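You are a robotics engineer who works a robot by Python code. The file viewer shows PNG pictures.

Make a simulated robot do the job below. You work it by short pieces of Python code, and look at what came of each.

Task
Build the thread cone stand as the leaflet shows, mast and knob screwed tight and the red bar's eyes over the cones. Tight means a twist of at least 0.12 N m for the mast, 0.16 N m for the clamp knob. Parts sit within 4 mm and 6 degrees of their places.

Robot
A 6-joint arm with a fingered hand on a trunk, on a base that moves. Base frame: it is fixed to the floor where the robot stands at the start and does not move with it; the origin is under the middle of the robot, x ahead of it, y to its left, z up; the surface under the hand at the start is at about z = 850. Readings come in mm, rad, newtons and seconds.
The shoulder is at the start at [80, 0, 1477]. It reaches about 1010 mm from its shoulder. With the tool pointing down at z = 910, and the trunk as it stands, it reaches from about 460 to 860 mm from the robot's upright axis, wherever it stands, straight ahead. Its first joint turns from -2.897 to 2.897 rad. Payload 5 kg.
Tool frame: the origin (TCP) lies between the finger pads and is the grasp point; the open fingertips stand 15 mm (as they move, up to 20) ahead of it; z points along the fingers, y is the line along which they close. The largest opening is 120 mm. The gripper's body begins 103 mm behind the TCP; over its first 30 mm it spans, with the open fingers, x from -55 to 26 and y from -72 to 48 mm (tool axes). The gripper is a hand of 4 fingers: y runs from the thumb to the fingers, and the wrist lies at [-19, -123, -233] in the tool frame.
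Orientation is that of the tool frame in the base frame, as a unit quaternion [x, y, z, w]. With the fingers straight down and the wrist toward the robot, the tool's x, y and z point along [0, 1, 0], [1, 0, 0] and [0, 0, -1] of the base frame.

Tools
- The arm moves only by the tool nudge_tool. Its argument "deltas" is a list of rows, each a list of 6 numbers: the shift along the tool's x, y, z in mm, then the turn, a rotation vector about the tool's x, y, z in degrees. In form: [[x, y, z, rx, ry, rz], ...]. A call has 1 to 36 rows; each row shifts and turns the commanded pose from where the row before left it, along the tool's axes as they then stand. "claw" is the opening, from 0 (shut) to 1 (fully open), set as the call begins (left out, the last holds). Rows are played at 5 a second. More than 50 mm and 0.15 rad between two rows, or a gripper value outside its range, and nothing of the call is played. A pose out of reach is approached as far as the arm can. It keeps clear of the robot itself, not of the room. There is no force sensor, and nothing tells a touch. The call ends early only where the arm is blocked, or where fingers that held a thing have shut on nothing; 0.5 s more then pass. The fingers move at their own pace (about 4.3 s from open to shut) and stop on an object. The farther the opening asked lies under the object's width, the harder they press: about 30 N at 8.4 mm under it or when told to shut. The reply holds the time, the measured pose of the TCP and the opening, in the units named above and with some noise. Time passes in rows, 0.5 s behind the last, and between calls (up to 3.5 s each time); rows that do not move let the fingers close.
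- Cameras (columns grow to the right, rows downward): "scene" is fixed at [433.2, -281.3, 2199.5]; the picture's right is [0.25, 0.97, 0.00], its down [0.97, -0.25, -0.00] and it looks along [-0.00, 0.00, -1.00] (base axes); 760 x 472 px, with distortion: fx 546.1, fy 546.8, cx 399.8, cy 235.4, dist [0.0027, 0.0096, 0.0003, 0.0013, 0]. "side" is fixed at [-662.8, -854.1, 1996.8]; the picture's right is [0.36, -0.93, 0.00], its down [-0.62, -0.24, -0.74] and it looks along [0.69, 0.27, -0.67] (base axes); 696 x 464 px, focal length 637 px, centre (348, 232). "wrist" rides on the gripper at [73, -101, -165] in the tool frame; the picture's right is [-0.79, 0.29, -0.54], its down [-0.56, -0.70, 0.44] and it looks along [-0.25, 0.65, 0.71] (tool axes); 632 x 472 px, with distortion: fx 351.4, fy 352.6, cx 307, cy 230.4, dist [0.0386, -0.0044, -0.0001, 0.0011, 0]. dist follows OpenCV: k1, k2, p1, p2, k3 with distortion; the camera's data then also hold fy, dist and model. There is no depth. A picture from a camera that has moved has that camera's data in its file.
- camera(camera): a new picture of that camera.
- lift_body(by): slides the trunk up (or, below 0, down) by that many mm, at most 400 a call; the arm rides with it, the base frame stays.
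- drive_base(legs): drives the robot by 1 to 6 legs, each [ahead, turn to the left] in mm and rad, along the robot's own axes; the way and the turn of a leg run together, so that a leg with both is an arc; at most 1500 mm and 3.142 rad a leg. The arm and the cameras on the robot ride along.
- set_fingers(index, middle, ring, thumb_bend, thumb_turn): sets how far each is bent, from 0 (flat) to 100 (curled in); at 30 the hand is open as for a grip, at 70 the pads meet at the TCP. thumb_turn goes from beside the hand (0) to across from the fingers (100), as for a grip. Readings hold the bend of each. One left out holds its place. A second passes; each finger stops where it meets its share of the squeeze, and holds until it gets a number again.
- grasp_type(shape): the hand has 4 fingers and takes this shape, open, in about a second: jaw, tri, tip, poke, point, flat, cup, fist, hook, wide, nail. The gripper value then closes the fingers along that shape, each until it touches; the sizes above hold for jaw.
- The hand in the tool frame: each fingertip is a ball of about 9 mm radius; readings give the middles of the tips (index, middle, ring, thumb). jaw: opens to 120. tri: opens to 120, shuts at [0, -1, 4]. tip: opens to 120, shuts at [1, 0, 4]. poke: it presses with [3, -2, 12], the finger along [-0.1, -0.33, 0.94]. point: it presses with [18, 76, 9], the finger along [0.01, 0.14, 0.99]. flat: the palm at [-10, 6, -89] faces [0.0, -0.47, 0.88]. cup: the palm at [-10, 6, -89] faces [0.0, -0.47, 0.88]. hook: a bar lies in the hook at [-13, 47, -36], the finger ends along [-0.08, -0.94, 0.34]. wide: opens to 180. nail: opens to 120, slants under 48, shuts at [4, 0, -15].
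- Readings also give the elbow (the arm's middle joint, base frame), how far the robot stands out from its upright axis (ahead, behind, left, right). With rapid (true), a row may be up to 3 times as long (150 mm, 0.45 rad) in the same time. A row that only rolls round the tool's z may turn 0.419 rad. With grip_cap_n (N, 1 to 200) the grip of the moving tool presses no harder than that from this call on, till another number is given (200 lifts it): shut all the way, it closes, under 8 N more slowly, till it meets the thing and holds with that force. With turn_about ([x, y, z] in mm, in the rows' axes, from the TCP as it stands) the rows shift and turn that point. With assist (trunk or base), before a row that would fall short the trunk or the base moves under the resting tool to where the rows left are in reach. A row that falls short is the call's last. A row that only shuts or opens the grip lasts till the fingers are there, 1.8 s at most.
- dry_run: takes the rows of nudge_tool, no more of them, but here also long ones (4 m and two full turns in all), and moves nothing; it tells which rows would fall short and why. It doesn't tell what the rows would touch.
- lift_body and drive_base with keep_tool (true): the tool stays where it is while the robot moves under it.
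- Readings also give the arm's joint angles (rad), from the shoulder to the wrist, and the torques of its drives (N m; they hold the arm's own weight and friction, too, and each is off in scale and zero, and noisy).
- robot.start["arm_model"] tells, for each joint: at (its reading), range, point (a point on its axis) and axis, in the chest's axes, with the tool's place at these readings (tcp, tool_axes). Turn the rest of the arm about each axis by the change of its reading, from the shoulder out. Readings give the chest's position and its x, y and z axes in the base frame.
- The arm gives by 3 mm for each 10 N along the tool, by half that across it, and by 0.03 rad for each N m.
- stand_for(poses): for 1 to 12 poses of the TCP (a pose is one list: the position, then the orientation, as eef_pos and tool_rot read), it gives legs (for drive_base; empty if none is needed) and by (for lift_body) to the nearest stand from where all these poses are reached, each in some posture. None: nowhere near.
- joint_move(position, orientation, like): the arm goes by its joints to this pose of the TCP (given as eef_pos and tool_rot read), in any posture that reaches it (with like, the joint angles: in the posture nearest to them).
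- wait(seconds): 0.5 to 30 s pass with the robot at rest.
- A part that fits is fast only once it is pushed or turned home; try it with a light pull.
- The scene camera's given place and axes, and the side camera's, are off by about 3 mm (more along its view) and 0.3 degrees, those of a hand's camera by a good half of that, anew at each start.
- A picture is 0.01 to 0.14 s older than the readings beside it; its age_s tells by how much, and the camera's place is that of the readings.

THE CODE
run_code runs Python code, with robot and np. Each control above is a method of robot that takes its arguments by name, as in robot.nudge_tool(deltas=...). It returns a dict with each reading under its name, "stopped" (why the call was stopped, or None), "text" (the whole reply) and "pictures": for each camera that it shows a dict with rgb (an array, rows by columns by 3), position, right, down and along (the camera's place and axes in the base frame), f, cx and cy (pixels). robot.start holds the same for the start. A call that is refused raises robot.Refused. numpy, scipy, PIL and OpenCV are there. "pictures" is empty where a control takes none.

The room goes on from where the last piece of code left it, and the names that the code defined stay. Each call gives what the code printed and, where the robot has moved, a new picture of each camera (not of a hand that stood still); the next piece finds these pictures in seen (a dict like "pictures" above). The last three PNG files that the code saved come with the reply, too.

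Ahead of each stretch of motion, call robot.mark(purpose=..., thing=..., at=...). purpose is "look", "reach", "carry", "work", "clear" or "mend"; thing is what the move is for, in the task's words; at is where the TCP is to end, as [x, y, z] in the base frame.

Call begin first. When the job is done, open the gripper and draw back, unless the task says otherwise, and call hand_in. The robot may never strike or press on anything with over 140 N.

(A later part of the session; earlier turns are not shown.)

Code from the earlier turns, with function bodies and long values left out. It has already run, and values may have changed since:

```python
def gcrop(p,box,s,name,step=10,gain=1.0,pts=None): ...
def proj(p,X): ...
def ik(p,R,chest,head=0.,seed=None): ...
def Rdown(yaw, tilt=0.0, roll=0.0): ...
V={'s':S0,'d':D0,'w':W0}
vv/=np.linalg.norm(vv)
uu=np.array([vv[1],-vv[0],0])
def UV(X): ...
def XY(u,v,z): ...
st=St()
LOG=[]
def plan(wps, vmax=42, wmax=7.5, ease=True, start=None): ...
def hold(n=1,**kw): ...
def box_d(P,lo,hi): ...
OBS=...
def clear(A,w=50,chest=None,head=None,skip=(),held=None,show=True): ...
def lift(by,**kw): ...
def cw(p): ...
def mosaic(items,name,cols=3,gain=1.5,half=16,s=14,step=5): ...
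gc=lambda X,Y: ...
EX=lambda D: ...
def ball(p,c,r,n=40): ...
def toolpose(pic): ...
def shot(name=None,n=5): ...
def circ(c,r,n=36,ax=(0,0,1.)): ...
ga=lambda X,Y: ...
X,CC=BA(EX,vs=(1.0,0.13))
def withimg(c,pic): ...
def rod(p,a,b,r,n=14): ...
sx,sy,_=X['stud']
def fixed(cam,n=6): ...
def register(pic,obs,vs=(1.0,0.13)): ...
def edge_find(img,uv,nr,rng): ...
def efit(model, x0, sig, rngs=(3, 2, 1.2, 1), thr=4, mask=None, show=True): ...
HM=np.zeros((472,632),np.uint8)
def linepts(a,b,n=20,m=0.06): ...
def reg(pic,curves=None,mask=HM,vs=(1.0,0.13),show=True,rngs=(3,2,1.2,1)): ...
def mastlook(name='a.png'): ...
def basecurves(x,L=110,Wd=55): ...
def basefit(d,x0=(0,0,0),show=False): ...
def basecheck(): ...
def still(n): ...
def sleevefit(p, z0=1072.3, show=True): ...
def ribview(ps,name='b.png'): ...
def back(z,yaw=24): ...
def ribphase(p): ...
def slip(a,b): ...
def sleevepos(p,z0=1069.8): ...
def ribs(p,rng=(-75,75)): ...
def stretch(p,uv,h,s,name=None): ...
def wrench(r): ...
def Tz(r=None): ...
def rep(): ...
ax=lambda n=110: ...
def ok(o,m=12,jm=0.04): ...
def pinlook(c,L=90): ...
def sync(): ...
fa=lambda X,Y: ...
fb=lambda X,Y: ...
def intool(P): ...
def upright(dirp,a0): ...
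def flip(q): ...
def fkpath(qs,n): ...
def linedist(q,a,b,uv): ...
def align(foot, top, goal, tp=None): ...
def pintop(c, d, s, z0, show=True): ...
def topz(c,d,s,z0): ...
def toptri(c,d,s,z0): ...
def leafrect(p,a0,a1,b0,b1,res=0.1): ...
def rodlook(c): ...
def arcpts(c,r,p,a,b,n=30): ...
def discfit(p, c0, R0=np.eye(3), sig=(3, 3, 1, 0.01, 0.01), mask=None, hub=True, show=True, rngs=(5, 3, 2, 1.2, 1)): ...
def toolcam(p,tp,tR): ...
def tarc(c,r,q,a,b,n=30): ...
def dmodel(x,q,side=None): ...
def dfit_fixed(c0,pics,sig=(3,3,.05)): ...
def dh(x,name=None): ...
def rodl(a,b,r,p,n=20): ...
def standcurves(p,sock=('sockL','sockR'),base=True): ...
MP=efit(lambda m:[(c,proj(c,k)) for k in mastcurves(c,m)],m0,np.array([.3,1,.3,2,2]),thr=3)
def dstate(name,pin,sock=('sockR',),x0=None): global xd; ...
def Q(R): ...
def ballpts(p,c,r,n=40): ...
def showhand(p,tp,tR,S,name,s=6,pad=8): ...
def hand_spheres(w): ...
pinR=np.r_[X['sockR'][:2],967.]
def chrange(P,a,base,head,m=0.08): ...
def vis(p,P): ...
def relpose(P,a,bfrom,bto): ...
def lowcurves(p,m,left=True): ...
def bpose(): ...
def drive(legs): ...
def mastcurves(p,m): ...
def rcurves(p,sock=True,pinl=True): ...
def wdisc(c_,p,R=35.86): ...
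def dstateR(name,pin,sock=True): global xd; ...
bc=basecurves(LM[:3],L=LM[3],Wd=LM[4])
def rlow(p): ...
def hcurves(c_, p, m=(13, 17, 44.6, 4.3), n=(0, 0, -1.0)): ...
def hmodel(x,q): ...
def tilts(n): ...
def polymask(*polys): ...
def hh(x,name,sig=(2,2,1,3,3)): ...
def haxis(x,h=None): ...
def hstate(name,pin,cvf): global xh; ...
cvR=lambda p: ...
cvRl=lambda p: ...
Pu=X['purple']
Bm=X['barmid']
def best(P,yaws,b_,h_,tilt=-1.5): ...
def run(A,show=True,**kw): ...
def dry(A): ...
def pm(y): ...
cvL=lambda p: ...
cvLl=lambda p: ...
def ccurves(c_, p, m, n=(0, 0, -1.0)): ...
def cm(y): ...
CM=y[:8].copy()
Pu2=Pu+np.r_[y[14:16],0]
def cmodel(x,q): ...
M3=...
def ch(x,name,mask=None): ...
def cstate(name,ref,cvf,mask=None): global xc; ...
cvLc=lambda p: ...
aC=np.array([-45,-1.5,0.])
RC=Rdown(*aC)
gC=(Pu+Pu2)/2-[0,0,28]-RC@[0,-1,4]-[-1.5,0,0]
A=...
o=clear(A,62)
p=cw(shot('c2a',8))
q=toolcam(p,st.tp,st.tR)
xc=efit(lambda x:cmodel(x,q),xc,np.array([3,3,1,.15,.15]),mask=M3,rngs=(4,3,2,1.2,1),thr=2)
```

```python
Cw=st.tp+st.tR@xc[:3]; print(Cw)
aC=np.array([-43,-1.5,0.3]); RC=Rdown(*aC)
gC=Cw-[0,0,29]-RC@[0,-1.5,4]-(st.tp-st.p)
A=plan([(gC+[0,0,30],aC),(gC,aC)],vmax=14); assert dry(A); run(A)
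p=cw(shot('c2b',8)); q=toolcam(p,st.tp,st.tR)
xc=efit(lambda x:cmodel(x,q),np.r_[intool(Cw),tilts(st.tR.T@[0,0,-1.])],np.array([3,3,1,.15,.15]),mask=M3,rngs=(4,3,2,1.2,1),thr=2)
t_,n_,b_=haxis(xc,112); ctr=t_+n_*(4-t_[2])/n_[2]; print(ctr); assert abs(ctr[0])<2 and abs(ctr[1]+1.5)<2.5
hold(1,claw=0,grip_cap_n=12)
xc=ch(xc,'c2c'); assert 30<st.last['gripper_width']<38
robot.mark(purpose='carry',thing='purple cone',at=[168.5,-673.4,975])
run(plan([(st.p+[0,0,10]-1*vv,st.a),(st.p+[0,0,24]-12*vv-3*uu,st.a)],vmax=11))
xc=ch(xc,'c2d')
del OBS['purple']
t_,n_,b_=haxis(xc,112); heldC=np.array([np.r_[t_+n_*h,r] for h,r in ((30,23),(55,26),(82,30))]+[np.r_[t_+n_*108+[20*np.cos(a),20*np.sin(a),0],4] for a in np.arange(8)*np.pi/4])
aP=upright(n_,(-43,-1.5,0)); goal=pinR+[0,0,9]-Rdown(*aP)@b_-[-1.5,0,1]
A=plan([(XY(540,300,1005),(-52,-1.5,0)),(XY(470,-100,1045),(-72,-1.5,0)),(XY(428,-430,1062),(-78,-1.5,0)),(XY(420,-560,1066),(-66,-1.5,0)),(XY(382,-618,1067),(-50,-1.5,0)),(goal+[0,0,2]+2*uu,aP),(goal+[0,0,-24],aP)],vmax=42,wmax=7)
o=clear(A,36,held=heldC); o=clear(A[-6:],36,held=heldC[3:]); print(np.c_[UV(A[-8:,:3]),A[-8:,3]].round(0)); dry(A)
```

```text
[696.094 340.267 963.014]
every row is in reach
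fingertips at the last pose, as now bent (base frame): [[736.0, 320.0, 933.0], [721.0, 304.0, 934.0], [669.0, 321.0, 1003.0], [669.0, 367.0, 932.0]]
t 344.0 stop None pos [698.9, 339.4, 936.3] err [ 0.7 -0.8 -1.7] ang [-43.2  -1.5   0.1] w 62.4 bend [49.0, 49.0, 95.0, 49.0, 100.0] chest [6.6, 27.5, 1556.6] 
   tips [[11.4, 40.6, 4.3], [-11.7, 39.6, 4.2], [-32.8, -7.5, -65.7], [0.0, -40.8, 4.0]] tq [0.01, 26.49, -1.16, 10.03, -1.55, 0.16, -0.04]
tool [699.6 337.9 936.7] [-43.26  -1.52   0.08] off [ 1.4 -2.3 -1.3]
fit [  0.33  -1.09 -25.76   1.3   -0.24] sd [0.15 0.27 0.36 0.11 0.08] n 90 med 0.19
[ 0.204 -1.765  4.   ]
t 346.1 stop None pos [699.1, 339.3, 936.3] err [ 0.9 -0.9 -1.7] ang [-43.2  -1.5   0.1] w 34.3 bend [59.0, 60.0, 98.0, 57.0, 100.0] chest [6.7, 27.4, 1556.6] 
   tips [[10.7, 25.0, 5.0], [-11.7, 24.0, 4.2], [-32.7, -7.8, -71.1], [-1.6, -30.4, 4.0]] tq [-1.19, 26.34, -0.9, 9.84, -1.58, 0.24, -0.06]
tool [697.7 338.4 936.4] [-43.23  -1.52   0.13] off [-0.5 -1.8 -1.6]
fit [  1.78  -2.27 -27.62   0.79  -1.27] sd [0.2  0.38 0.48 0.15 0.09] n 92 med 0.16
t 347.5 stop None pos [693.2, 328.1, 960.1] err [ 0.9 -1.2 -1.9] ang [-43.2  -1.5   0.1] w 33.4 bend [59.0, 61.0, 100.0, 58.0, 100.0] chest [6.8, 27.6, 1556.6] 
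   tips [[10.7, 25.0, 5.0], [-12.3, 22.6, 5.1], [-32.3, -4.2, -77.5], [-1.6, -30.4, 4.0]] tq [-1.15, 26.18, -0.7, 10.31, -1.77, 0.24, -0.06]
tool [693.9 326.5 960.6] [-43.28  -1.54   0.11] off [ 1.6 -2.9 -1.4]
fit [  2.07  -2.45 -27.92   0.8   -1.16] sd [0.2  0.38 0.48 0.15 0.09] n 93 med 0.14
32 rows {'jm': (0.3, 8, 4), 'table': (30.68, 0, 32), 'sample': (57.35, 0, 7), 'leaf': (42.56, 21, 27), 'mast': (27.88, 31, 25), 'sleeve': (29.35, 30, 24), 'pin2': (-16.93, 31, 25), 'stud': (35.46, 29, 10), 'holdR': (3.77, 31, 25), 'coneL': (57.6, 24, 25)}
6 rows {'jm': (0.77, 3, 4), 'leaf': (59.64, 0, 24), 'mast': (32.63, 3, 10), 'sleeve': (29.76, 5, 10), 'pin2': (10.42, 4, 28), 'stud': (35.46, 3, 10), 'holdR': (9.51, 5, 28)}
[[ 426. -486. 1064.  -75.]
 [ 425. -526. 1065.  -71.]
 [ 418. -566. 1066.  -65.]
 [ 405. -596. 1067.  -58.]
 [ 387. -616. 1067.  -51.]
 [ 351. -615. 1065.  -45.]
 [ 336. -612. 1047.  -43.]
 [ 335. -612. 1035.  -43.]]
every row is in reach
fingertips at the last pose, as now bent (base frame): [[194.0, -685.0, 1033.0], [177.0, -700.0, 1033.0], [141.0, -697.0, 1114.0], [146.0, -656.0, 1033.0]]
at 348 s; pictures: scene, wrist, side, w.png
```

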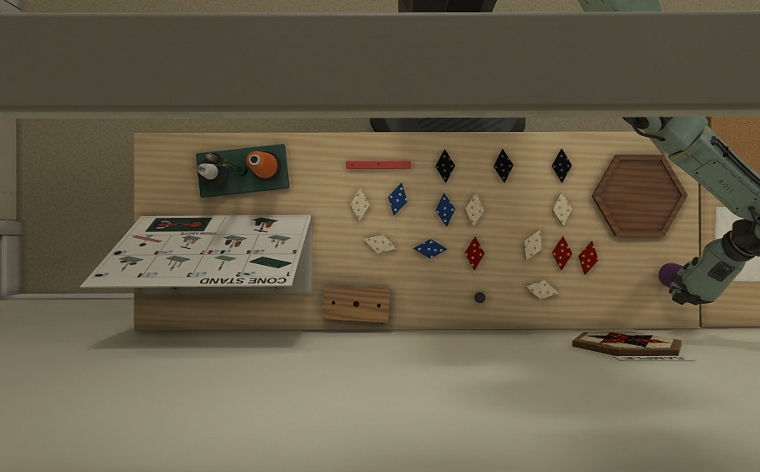

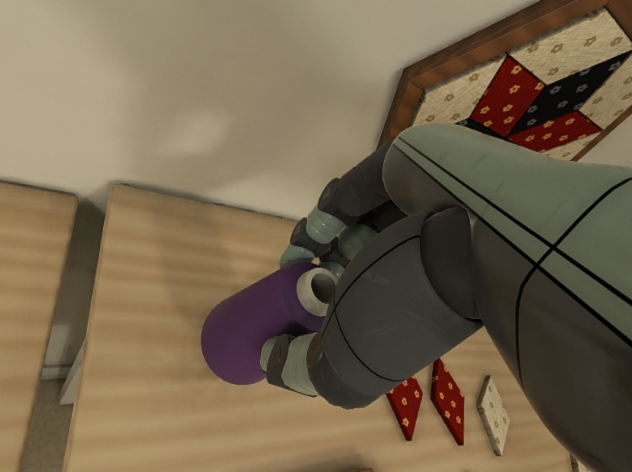

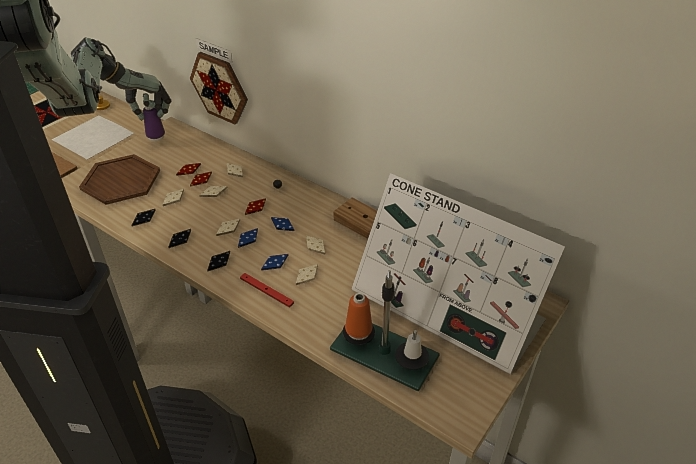

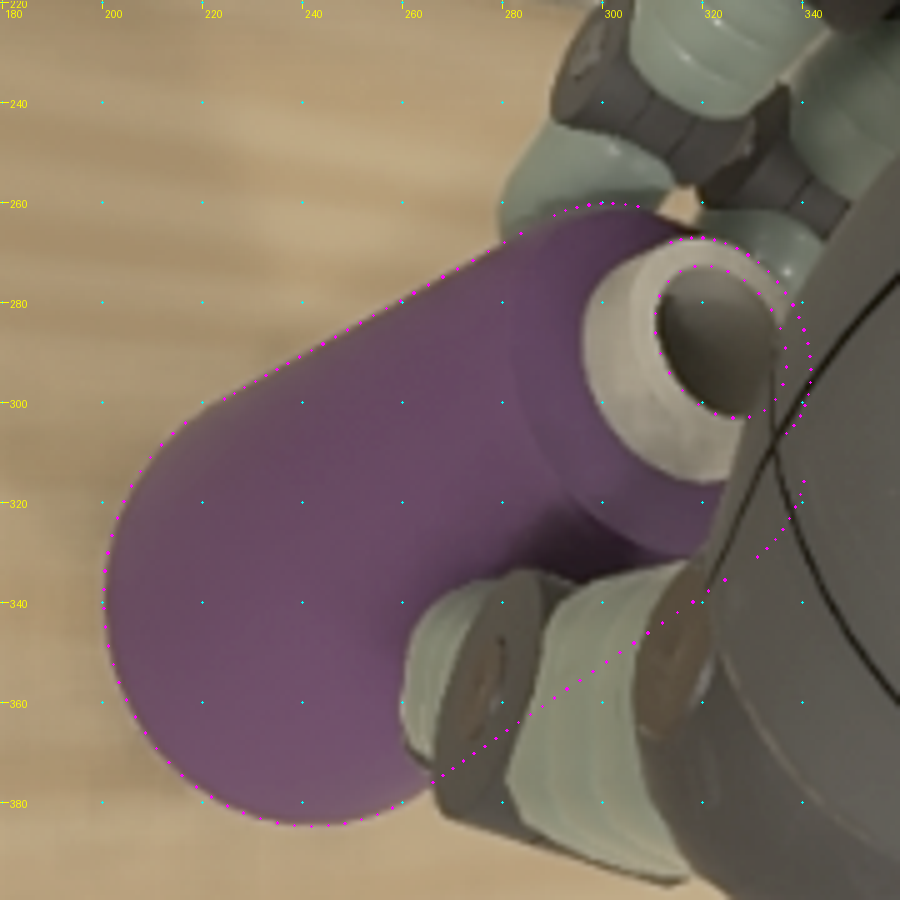

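```python
run(A)
cvRc=lambda p:mastcurves(p,MP)+[bc['far'][16:24],bc['right'][13:]]
c,top,bot=cstate('c2e',X['sockR'],cvRc)
ps=fixed('side',8); n=(bot-top)/112
gcrop(ps,(380,280,450,375),10,'/tmp/s.png',gain=1.6,pts=np.vstack([proj(ps,k) for k in ccurves(top,ps,CM,n)]))
```

```text
t 354.4 stop None pos [168.6, -673.8, 1038.1] err [-2.4  2.6  3. ] ang [-43.3  -0.6   0.6] w 31.9 bend [60.0, 60.0, 100.0, 58.0, 100.0] chest [6.2, 25.9, 1556.0] 
   tips [[12.4, 23.9, 4.3], [-10.8, 23.0, 3.9], [-32.3, -4.2, -77.5], [-1.6, -30.4, 4.0]] tq [-0.25, 28.17, -0.72, 10.99, 0.65, 0.78, -0.01]
tool [ 168.7 -674.2 1038.6] [-43.22  -0.82   0.91] off [-2.3  2.2  3.5]
fit [  1.45  -2.04 -27.47   1.29   0.15] sd [0.2  0.39 0.49 0.16 0.1 ] n 89 med 0.1
fit [ 1.49 -0.72  0.51 -0.08 -0.06 -0.03] sd [0.17 0.12 0.29 0.07 0.07 0.09] n 136 med 0.22
   tool [ 168.77 -675.54 1039.2 ] [-43.21  -0.71   0.91]
top [ -0.73   0.18 184.42] bot [-0.12  2.47 72.44]
at 354 s; pictures: scene, wrist, side, w.png, w1.png, s.png
```

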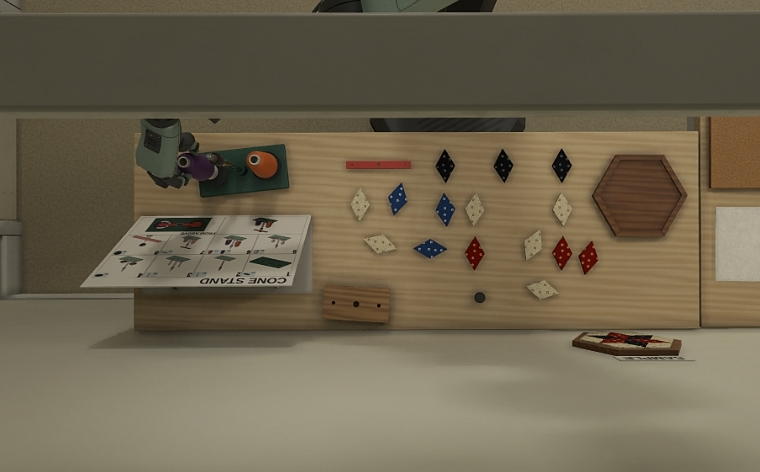

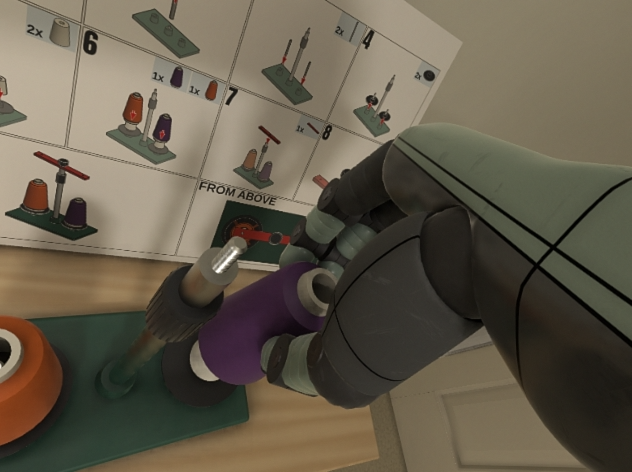

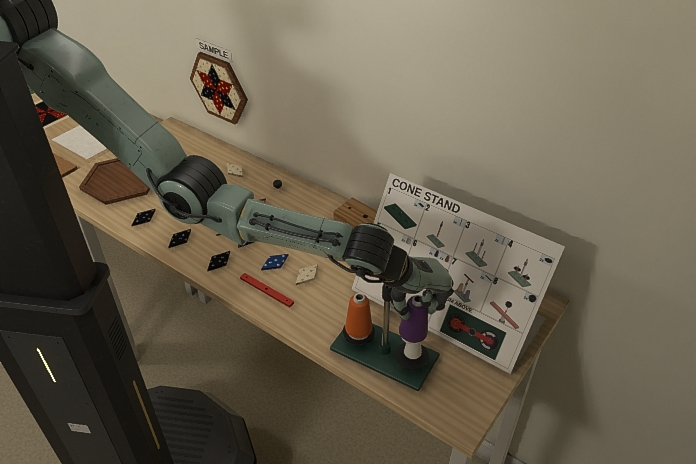

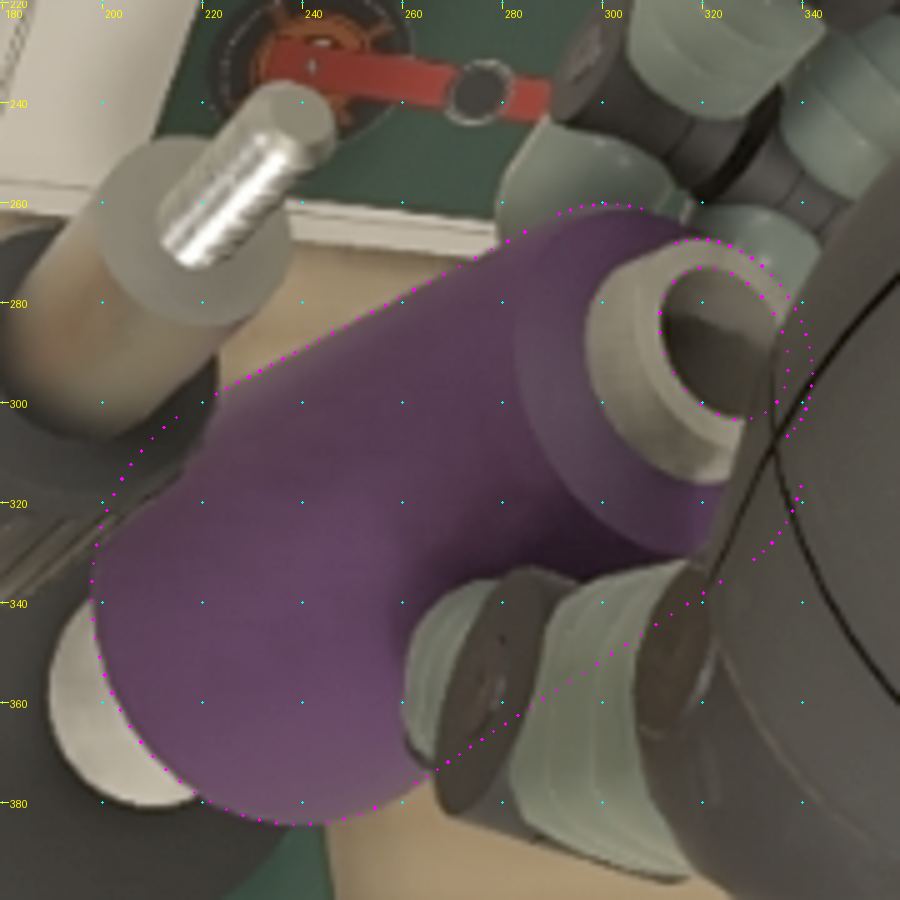

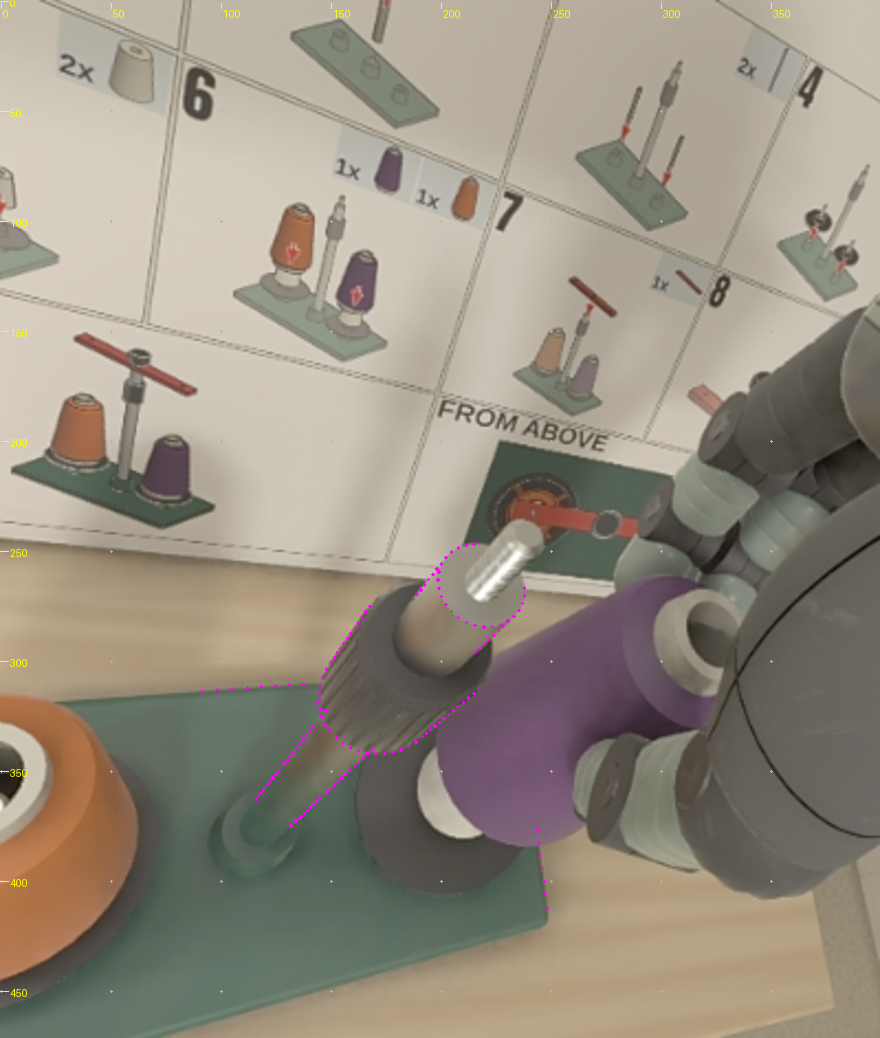

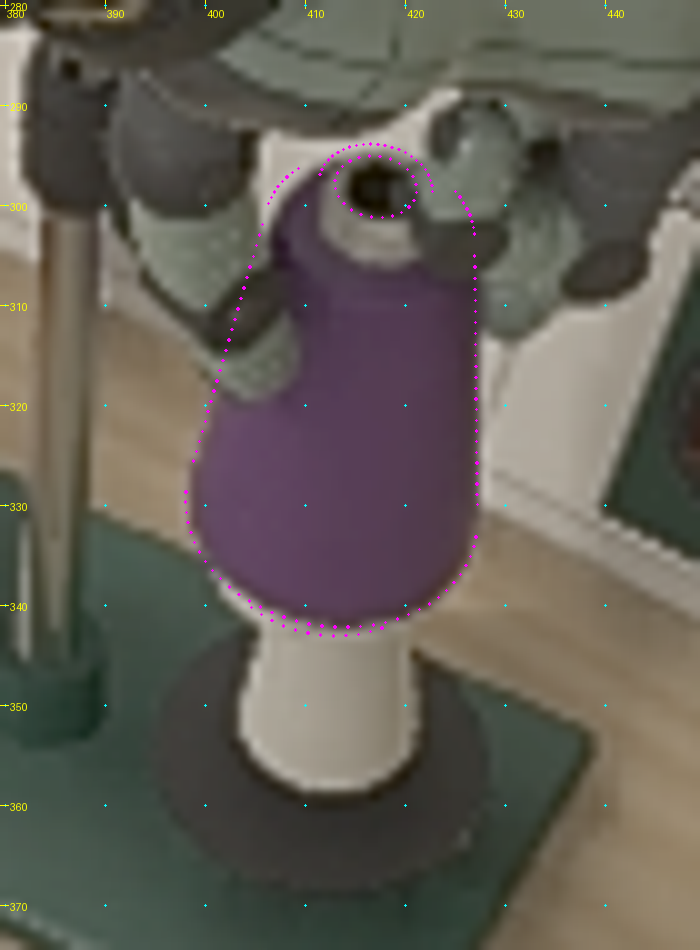

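```python
P_,a_=align(bot,top,X['sockR']+[0,-0.3,11],c['tp']); print(P_,a_)
A=plan([(P_+[0,0,45],a_),(P_,a_)],vmax=11); o=clear(np.vstack([A,A[-1]-[0,0,9,0,0,0]]),62,skip=('pin2','holdR')); assert ok(o,10) and dry(np.vstack([A,A[-1]-[0,0,9,0,0,0]])); run(A)
cvRc2=lambda p:mastcurves(p,MP)+[bc['far'][14:21],bc['right'][14:]]
c,top,bot=cstate('c2f',X['sockR'],cvRc2)
ps=fixed('side',8); n=(bot-top)/112
gcrop(ps,(380,280,450,375),10,'/tmp/s.png',gain=1.6,pts=np.vstack([proj(ps,k) for k in ccurves(top,ps,CM,n)]))
```

```text
[ 171.58  -677.426  973.715] [-43.003  -1.369   0.091]
9 rows {'jm': (0.47, 8, 2), 'mast': (20.0, 7, 14), 'sleeve': (16.49, 8, 14), 'stud': (24.0, 4, 14)}
every row is in reach
fingertips at the last pose, as now bent (base frame): [[195.0, -685.0, 962.0], [178.0, -701.0, 962.0], [142.0, -696.0, 1045.0], [147.0, -657.0, 962.0]]
t 356.3 stop None pos [169.2, -676.1, 974.9] err [-2.4  1.3  1.2] ang [-43.4  -1.4  -0.2] w 32.9 bend [60.0, 60.0, 100.0, 56.0, 100.0] chest [6.1, 26.4, 1556.0] 
   tips [[12.4, 23.9, 4.3], [-10.8, 23.0, 3.9], [-32.3, -4.2, -77.5], [-0.2, -31.0, 3.1]] tq [-0.37, 28.34, -1.09, 11.05, 0.7, 0.59, 0.03]
tool [ 169.2 -677.2  977.2] [-43.28  -1.2   -0.17] off [-2.4  0.3  3.5]
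fit [  1.58  -1.53 -27.18   1.91   0.32] sd [0.21 0.41 0.52 0.17 0.1 ] n 93 med 0.18
fit [0.45 0.41 0.41 0.13 0.12 0.04] sd [0.13 0.11 0.15 0.07 0.08 0.09] n 108 med 0.2
   tool [ 169.1  -678.12  977.28] [-43.3   -1.38  -0.19]
top [  0.2   -2.06 122.17] bot [-0.38 -1.16 10.17]
at 356 s; pictures: scene, wrist, side, w.png, w1.png, s.png
```

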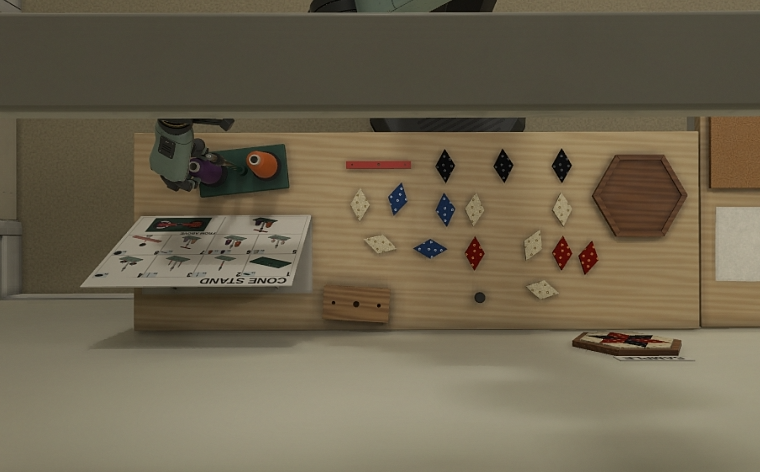

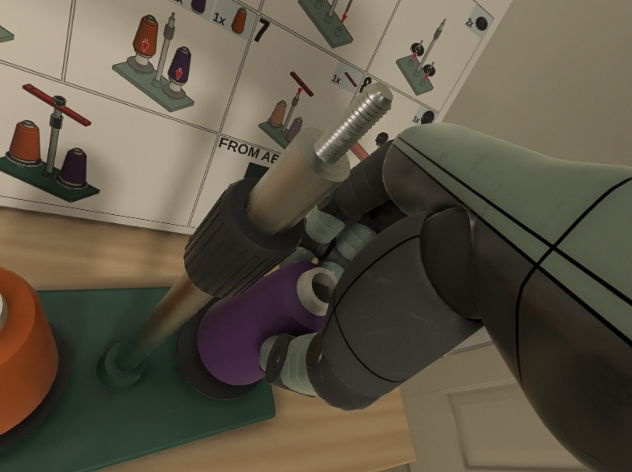

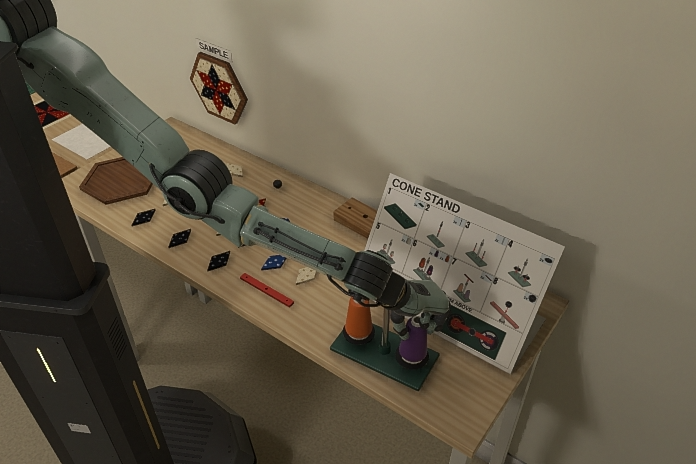

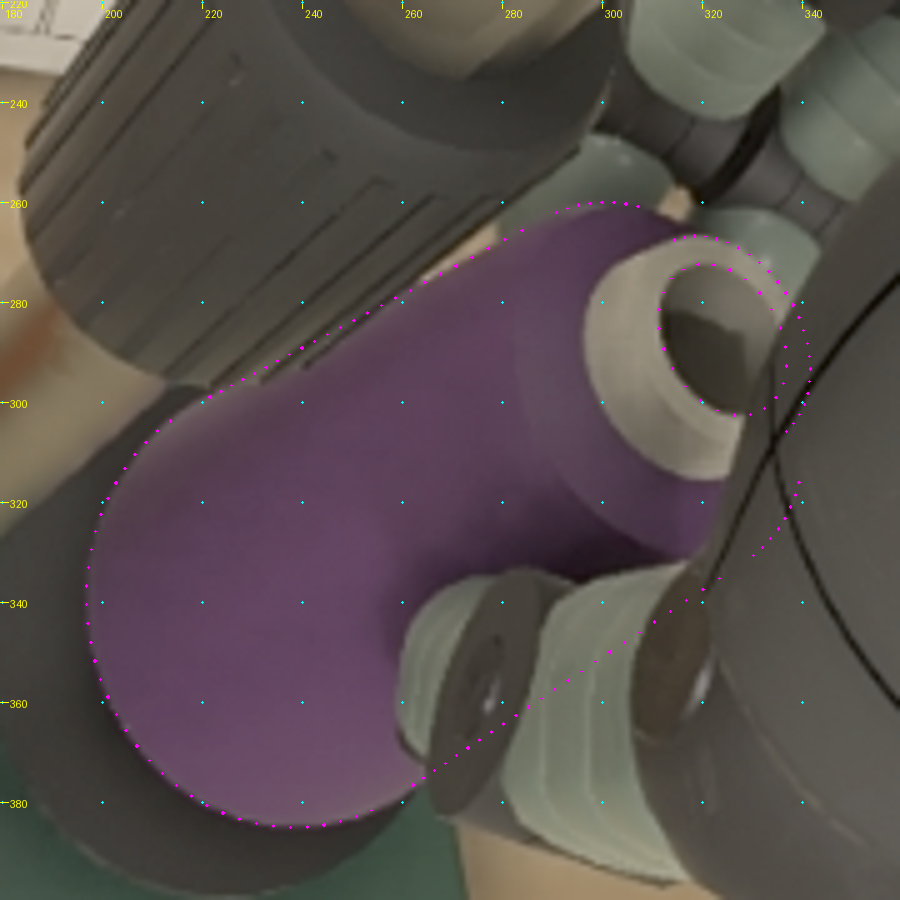

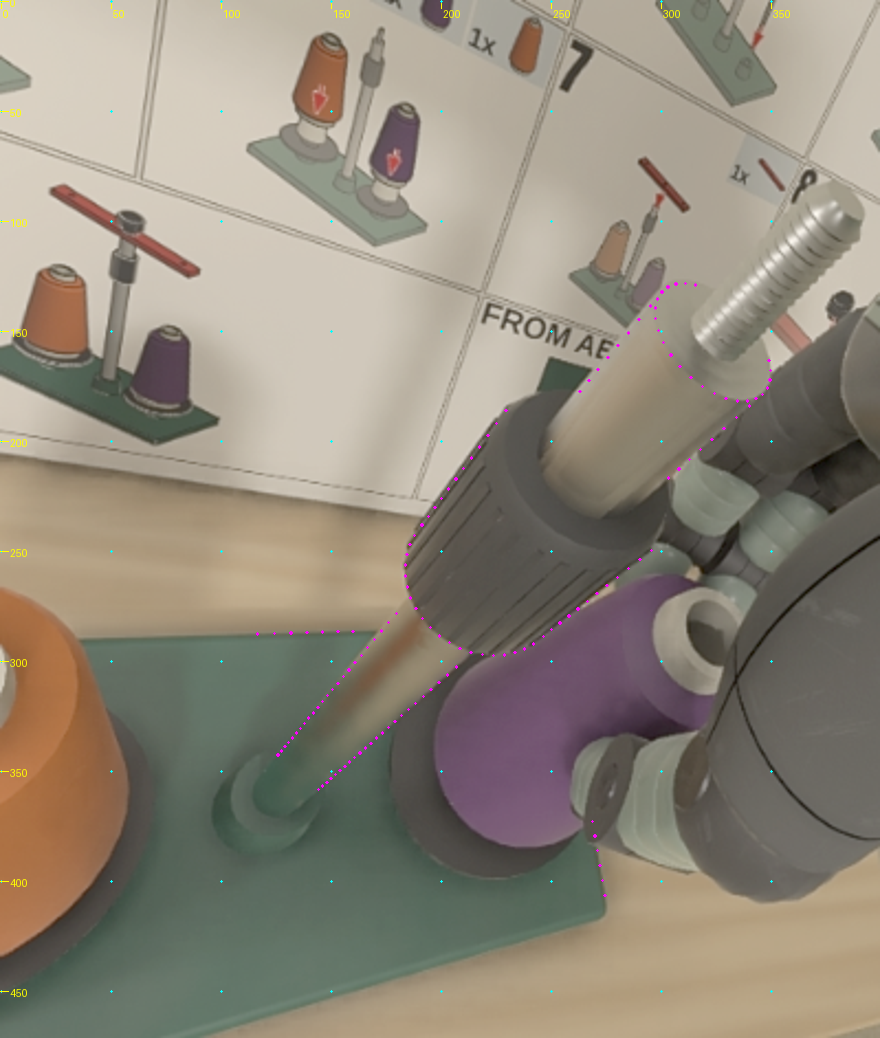

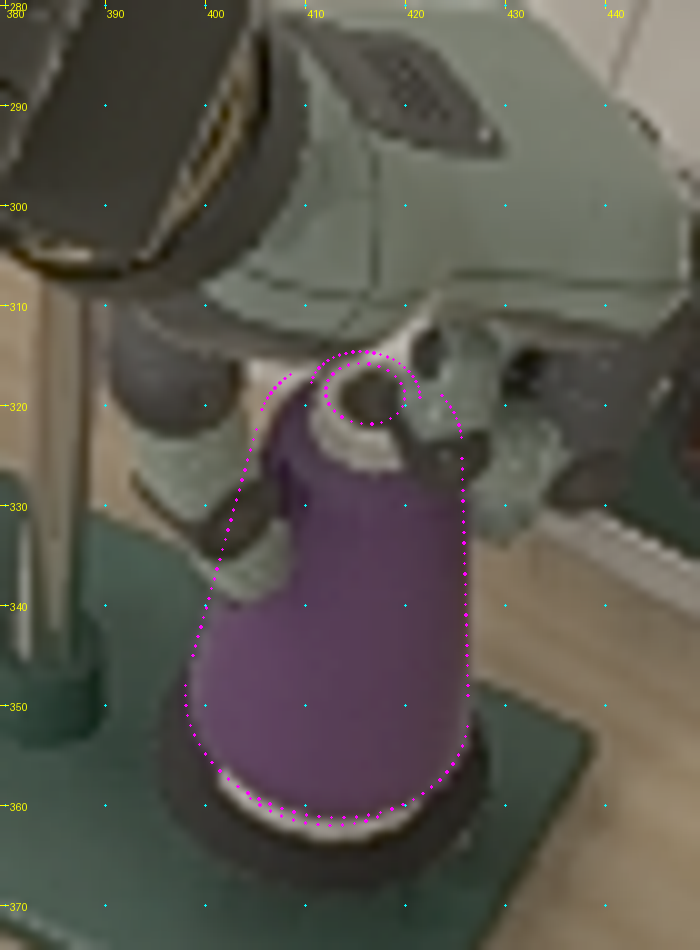

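```python
run(plan([(st.p+[0,1.6,-3],st.a),(st.p+[0,1.7,-7.3],st.a)],vmax=2.6))
c,top,bot=cstate('c2g',X['sockR'],cvRc2); assert bot[2]-X['sockR'][2]<7
robot.mark(purpose='clear',thing='purple cone',at=[170,-676,1030])
hold(1,claw=0.5)
c,top,bot=cstate('c2h',X['sockR'],cvRc2,M3)
ps=fixed('side',8); n=(bot-top)/112
gcrop(ps,(380,280,450,375),10,'/tmp/s.png',gain=1.6,pts=np.vstack([proj(ps,k) for k in ccurves(top,ps,CM,n)]))
```

```text
t 357.4 stop None pos [169.3, -675.6, 971.6] err [-2.3  0.1  5.2] ang [-43.4  -1.5  -0.3] w 33.7 bend [60.0, 61.0, 100.0, 56.0, 100.0] chest [6.2, 27.9, 1556.5] 
   tips [[12.4, 23.9, 4.3], [-10.8, 23.0, 3.9], [-32.3, -4.2, -77.5], [-0.2, -31.0, 3.1]] tq [-1.11, 25.05, -0.61, 9.41, 0.22, 0.67, -0.22]
tool [ 167.9 -675.9  971. ] [-43.24  -1.37  -0.19] off [-3.7 -0.2  4.6]
fit [  1.68  -1.99 -27.89   1.68   0.31] sd [0.22 0.41 0.52 0.17 0.1 ] n 93 med 0.2
fit [-0.17 -0.14  0.28  0.21  0.02  0.14] sd [0.14 0.13 0.19 0.07 0.08 0.09] n 89 med 0.22
   tool [ 168.87 -676.07  970.98] [-43.24  -1.58  -0.05]
top [ -0.42   0.41 116.55] bot [-0.21  0.91  4.55]
t 358.9 stop None pos [169.5, -675.4, 967.0] err [-2.1  0.3  0.6] ang [-43.3  -1.1  -0.2] w 60.0 bend [50.0, 50.0, 96.0, 49.0, 100.0] chest [6.6, 28.3, 1556.6] 
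   tips [[12.6, 38.5, 5.3], [-10.4, 38.8, 5.9], [-33.1, -7.8, -66.6], [0.2, -40.2, 3.3]] tq [-0.12, 27.73, -0.87, 10.28, 0.59, 0.63, -0.11]
tool [ 170.4 -676.   968.3] [-43.32  -1.25  -0.1 ] off [-1.2 -0.3  1.8]
fit [  2.53  -3.41 -30.94   0.78  -0.18] sd [0.22 0.42 0.53 0.17 0.1 ] n 89 med 0.19
fit [ 0.26  1.24 -0.96  0.08  0.25 -0.1 ] sd [0.16 0.12 0.16 0.07 0.08 0.09] n 83 med 0.23
   tool [ 168.82 -676.29  969.1 ] [-43.31  -1.42  -0.32]
top [ -0.82   1.9  117.69] bot [-0.58  0.32  5.7 ]
at 359 s; pictures: scene, wrist, side, w.png, w1.png, s.png
```

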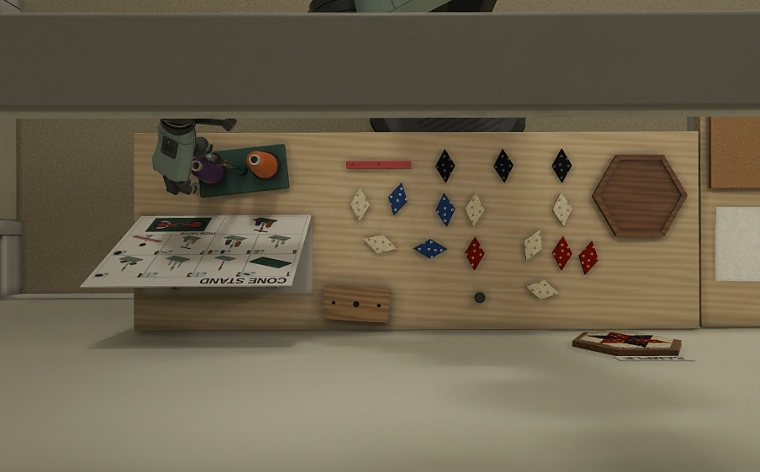

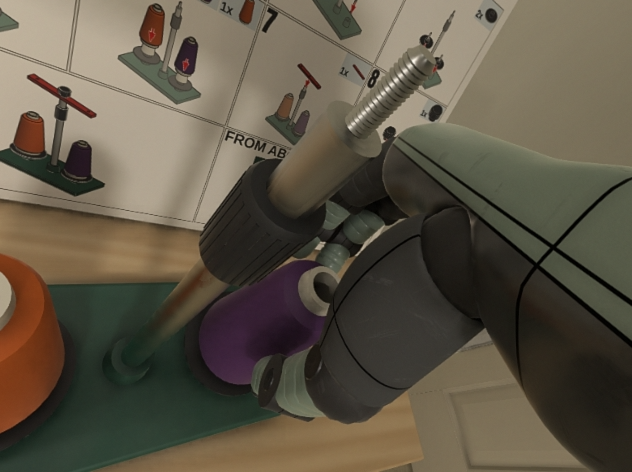

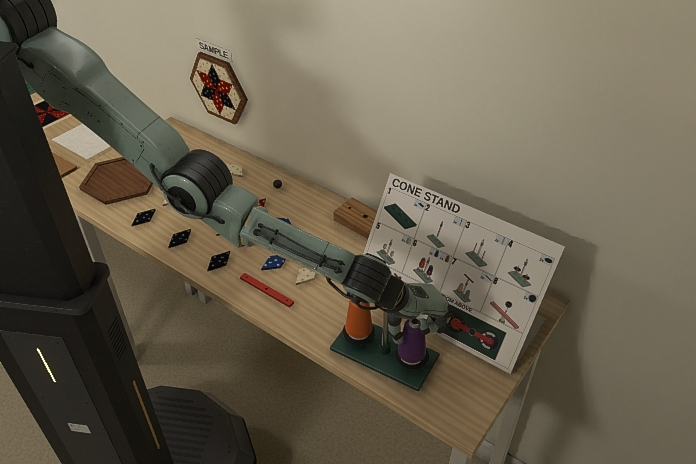

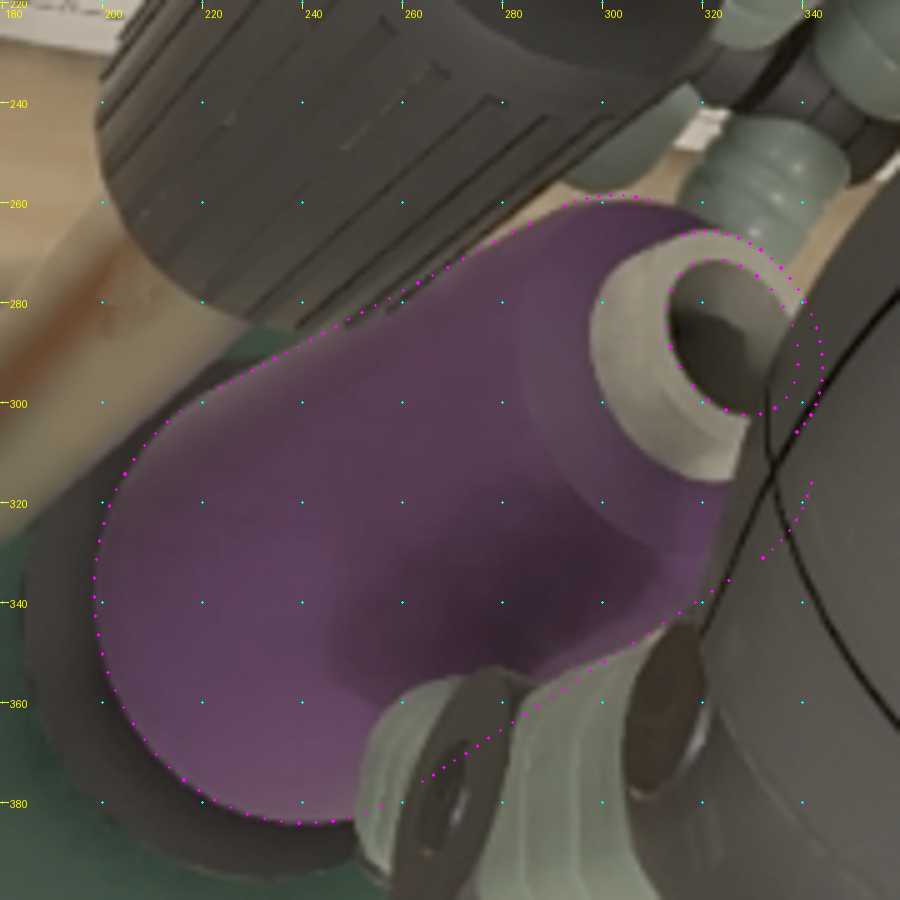

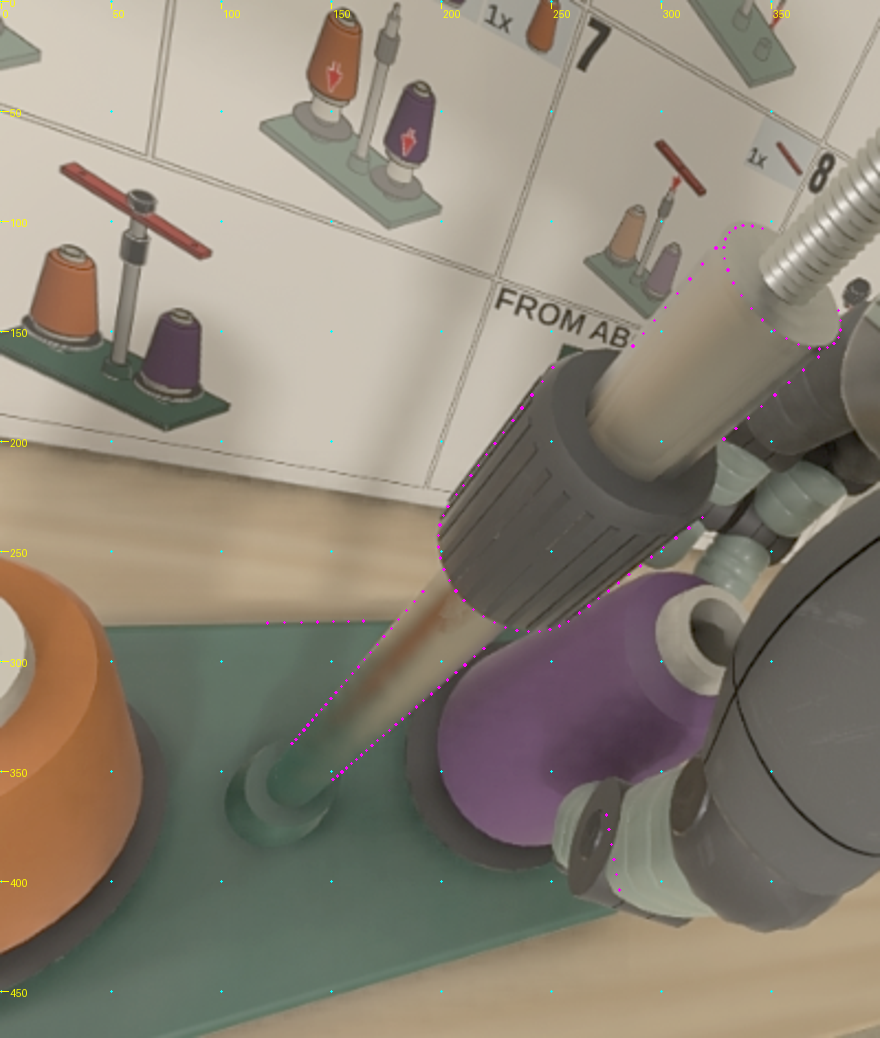

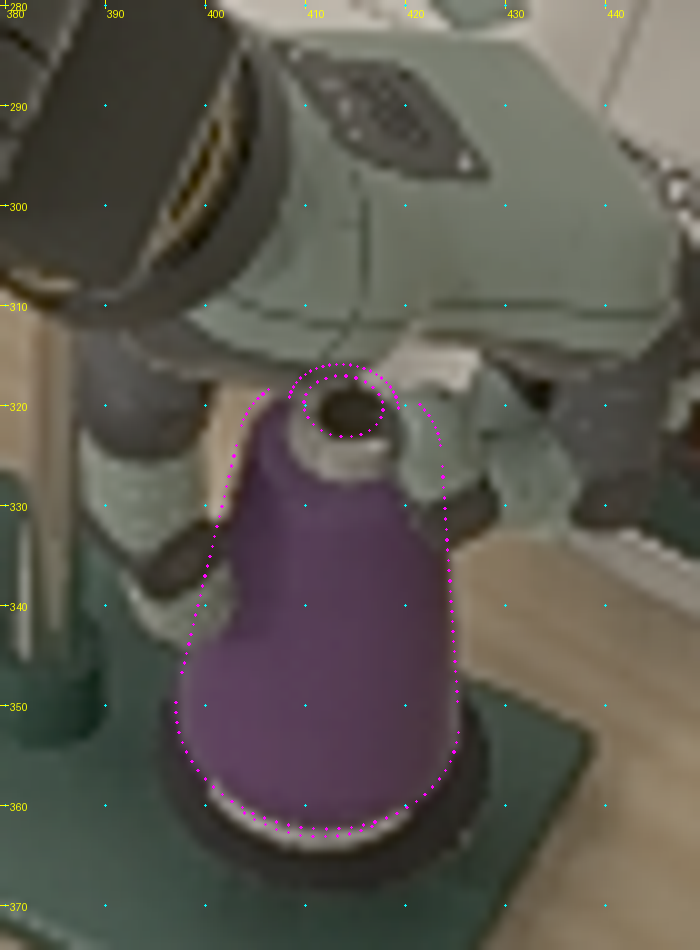

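```python
del OBS['holdR'],OBS['pin2']; OBS['coneR']=(X['sockR']+[0,0,40],X['sockR']+[0,0,95],24)
items=[]
for k in V:
    if V[k]['rgb'].shape[1]!=632: continue
    P=np.array([Bm+vv*t for t in np.linspace(-80,80,9)]); uv=vis(cw(V[k]),P)
    n=sum(HM[int(v),int(u)]==0 for u,v in uv)
    if n>=2: print(k,n,np.linalg.norm(V[k]['position']-Bm).round(0),(V[k]['position']-Bm).round(0))
for l in LOG:
    r=l[2]
    if r.get('shape')=='nail': print(r['clock'],r['eef_pos'],l[1].round(1),r['gripper_width'],r['fingertips'])
cs=[reg(V[k],cvRc2(cw(V[k])),mask=HM,show=False) for k in ('c2e','c2f')]+[reg(V[k],cvL(cw(V[k])),mask=HM,show=False) for k in ('h2e','c1f')]
def studc(p,y): return [circ([sx+y[0],sy+y[1],y[2]],y[3],20)]+rodl([sx+y[0],sy+y[1],1094],[sx+y[0],sy+y[1],y[2]-1.5],y[4],p,10)
SM=efit(lambda y:[(cc,proj(cc,k)) for cc in cs for k in studc(cc,y)],np.array([0,0,1112,2.1,3]),np.array([.5,.5,2,.5,.3]),rngs=(6,4,3,2,1.2,1),thr=2)
mosaic([(cc,proj(cc,[sx,sy,1105]),np.vstack([proj(cc,k) for k in studc(cc,SM)]),45) for cc in cs],'/tmp/m.png',cols=2,s=15)
```

```text
w6 3 529.0 [-184. -276.  412.]
w7 8 514.0 [-190. -292.  378.]
w24 2 215.0 [ 96. -25. 190.]
h2a 3 577.0 [142. 503. 246.]
128.6 [235.4, -467.6, 993.3] [-152.5   -0.    -0.3] 111.7 [[1.1, 63.6, 4.7], [-10.9, -4.1, -55.7], [-33.4, -8.3, -66.1], [0.3, -66.8, 3.6]]
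132.6 [270.9, -406.4, 884.9] [-91.3   0.    0. ] 19.3 [[5.2, 18.4, -15.3], [-11.1, -3.6, -55.6], [-33.4, -8.3, -64.8], [3.7, -19.9, -16.7]]
133.8 [271.7, -406.4, 847.8] [-91.3   0.    0. ] 19.3 [[5.2, 18.4, -15.3], [-11.1, -3.6, -55.6], [-33.4, -8.3, -64.8], [3.7, -19.9, -16.7]]
134.6 [272.7, -407.8, 844.5] [-91.3   0.    0. ] 19.3 [[5.2, 18.4, -15.3], [-11.1, -3.6, -55.6], [-33.4, -8.3, -64.8], [3.7, -19.9, -16.7]]
135.3 [273.0, -405.9, 843.1] [-91.3   0.    0. ] 20.8 [[3.6, 18.8, -15.7], [-11.1, -3.6, -55.6], [-33.4, -8.3, -64.8], [3.7, -19.9, -16.7]]
137.0 [273.2, -406.1, 843.1] [-91.3   0.    0. ] 2.7 [[6.2, 9.5, -15.7], [-11.0, -4.1, -60.9], [-32.6, -7.9, -70.5], [2.3, -11.3, -17.2]]
138.0 [272.3, -403.9, 866.7] [-91.3   0.    0. ] 1.5 [[6.2, 9.5, -15.7], [-11.2, -3.7, -68.2], [-32.8, -6.2, -75.6], [2.3, -11.3, -17.2]]
139.7 [285.0, -388.1, 935.4] [-85.   0.  -5.] 1.5 [[6.2, 9.5, -15.7], [-11.2, -3.7, -68.2], [-32.8, -6.2, -75.6], [2.3, -11.3, -17.2]]
145.4 [188.9, -554.6, 961.2] [  7.6  -5.1 -82.1] 0.9 [[5.5, 7.6, -15.3], [-11.2, -3.7, -68.2], [-32.8, -6.2, -75.6], [2.3, -11.3, -17.2]]
146.5 [190.7, -552.6, 941.4] [  7.6  -1.8 -81.4] 0.9 [[5.5, 7.6, -15.3], [-11.2, -3.7, -68.2], [-32.8, -6.2, -75.6], [2.3, -11.3, -17.2]]
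148.2 [191.2, -553.1, 924.5] [  7.6  -1.8 -81.4] 0.9 [[5.5, 7.6, -15.3], [-11.2, -3.7, -68.2], [-32.8, -6.2, -75.6], [2.3, -11.3, -17.2]]
149.2 [191.4, -553.3, 915.2] [  7.6  -1.8 -81.4] 0.9 [[5.6, 8.3, -14.1], [-11.2, -3.7, -68.2], [-32.8, -6.2, -75.6], [1.5, -11.7, -16.8]]
150.8 [190.7, -553.5, 914.1] [  7.6  -1.8 -81.4] 0.0 [[5.6, 8.3, -14.1], [-11.5, -2.6, -69.2], [-33.2, -5.0, -76.4], [1.1, -12.2, -17.1]]
151.7 [190.6, -554.4, 910.2] [  7.6  -1.8 -81.4] 0.0 [[5.9, 8.2, -14.4], [-11.5, -1.7, -70.0], [-33.2, -5.0, -76.4], [-0.9, -9.8, -18.1]]
153.1 [191.2, -552.4, 915.3] [  7.6  -1.8 -81.4] 0.1 [[6.2, 9.8, -14.1], [-11.6, -3.4, -68.0], [-33.0, -6.1, -75.5], [1.7, -11.0, -17.1]]
153.9 [192.1, -551.7, 909.0] [  7.6  -1.8 -81.4] 0.0 [[6.0, 7.9, -13.8], [-10.6, -3.2, -69.8], [-32.8, -4.8, -77.3], [1.4, -10.9, -17.1]]
161.3 [315.4, -373.3, 1029.2] [-78.   0.   0.] 48.1 [[1.9, 33.7, -14.6], [-10.8, -5.6, -56.4], [-33.2, -7.5, -65.9], [1.9, -33.7, -15.3]]
fit [   0.19    0.03 1111.18    2.06    2.98] sd [0.03 0.02 0.02 0.03 0.02] n 144 med 0.28
at 359 s; pictures: m.png
```

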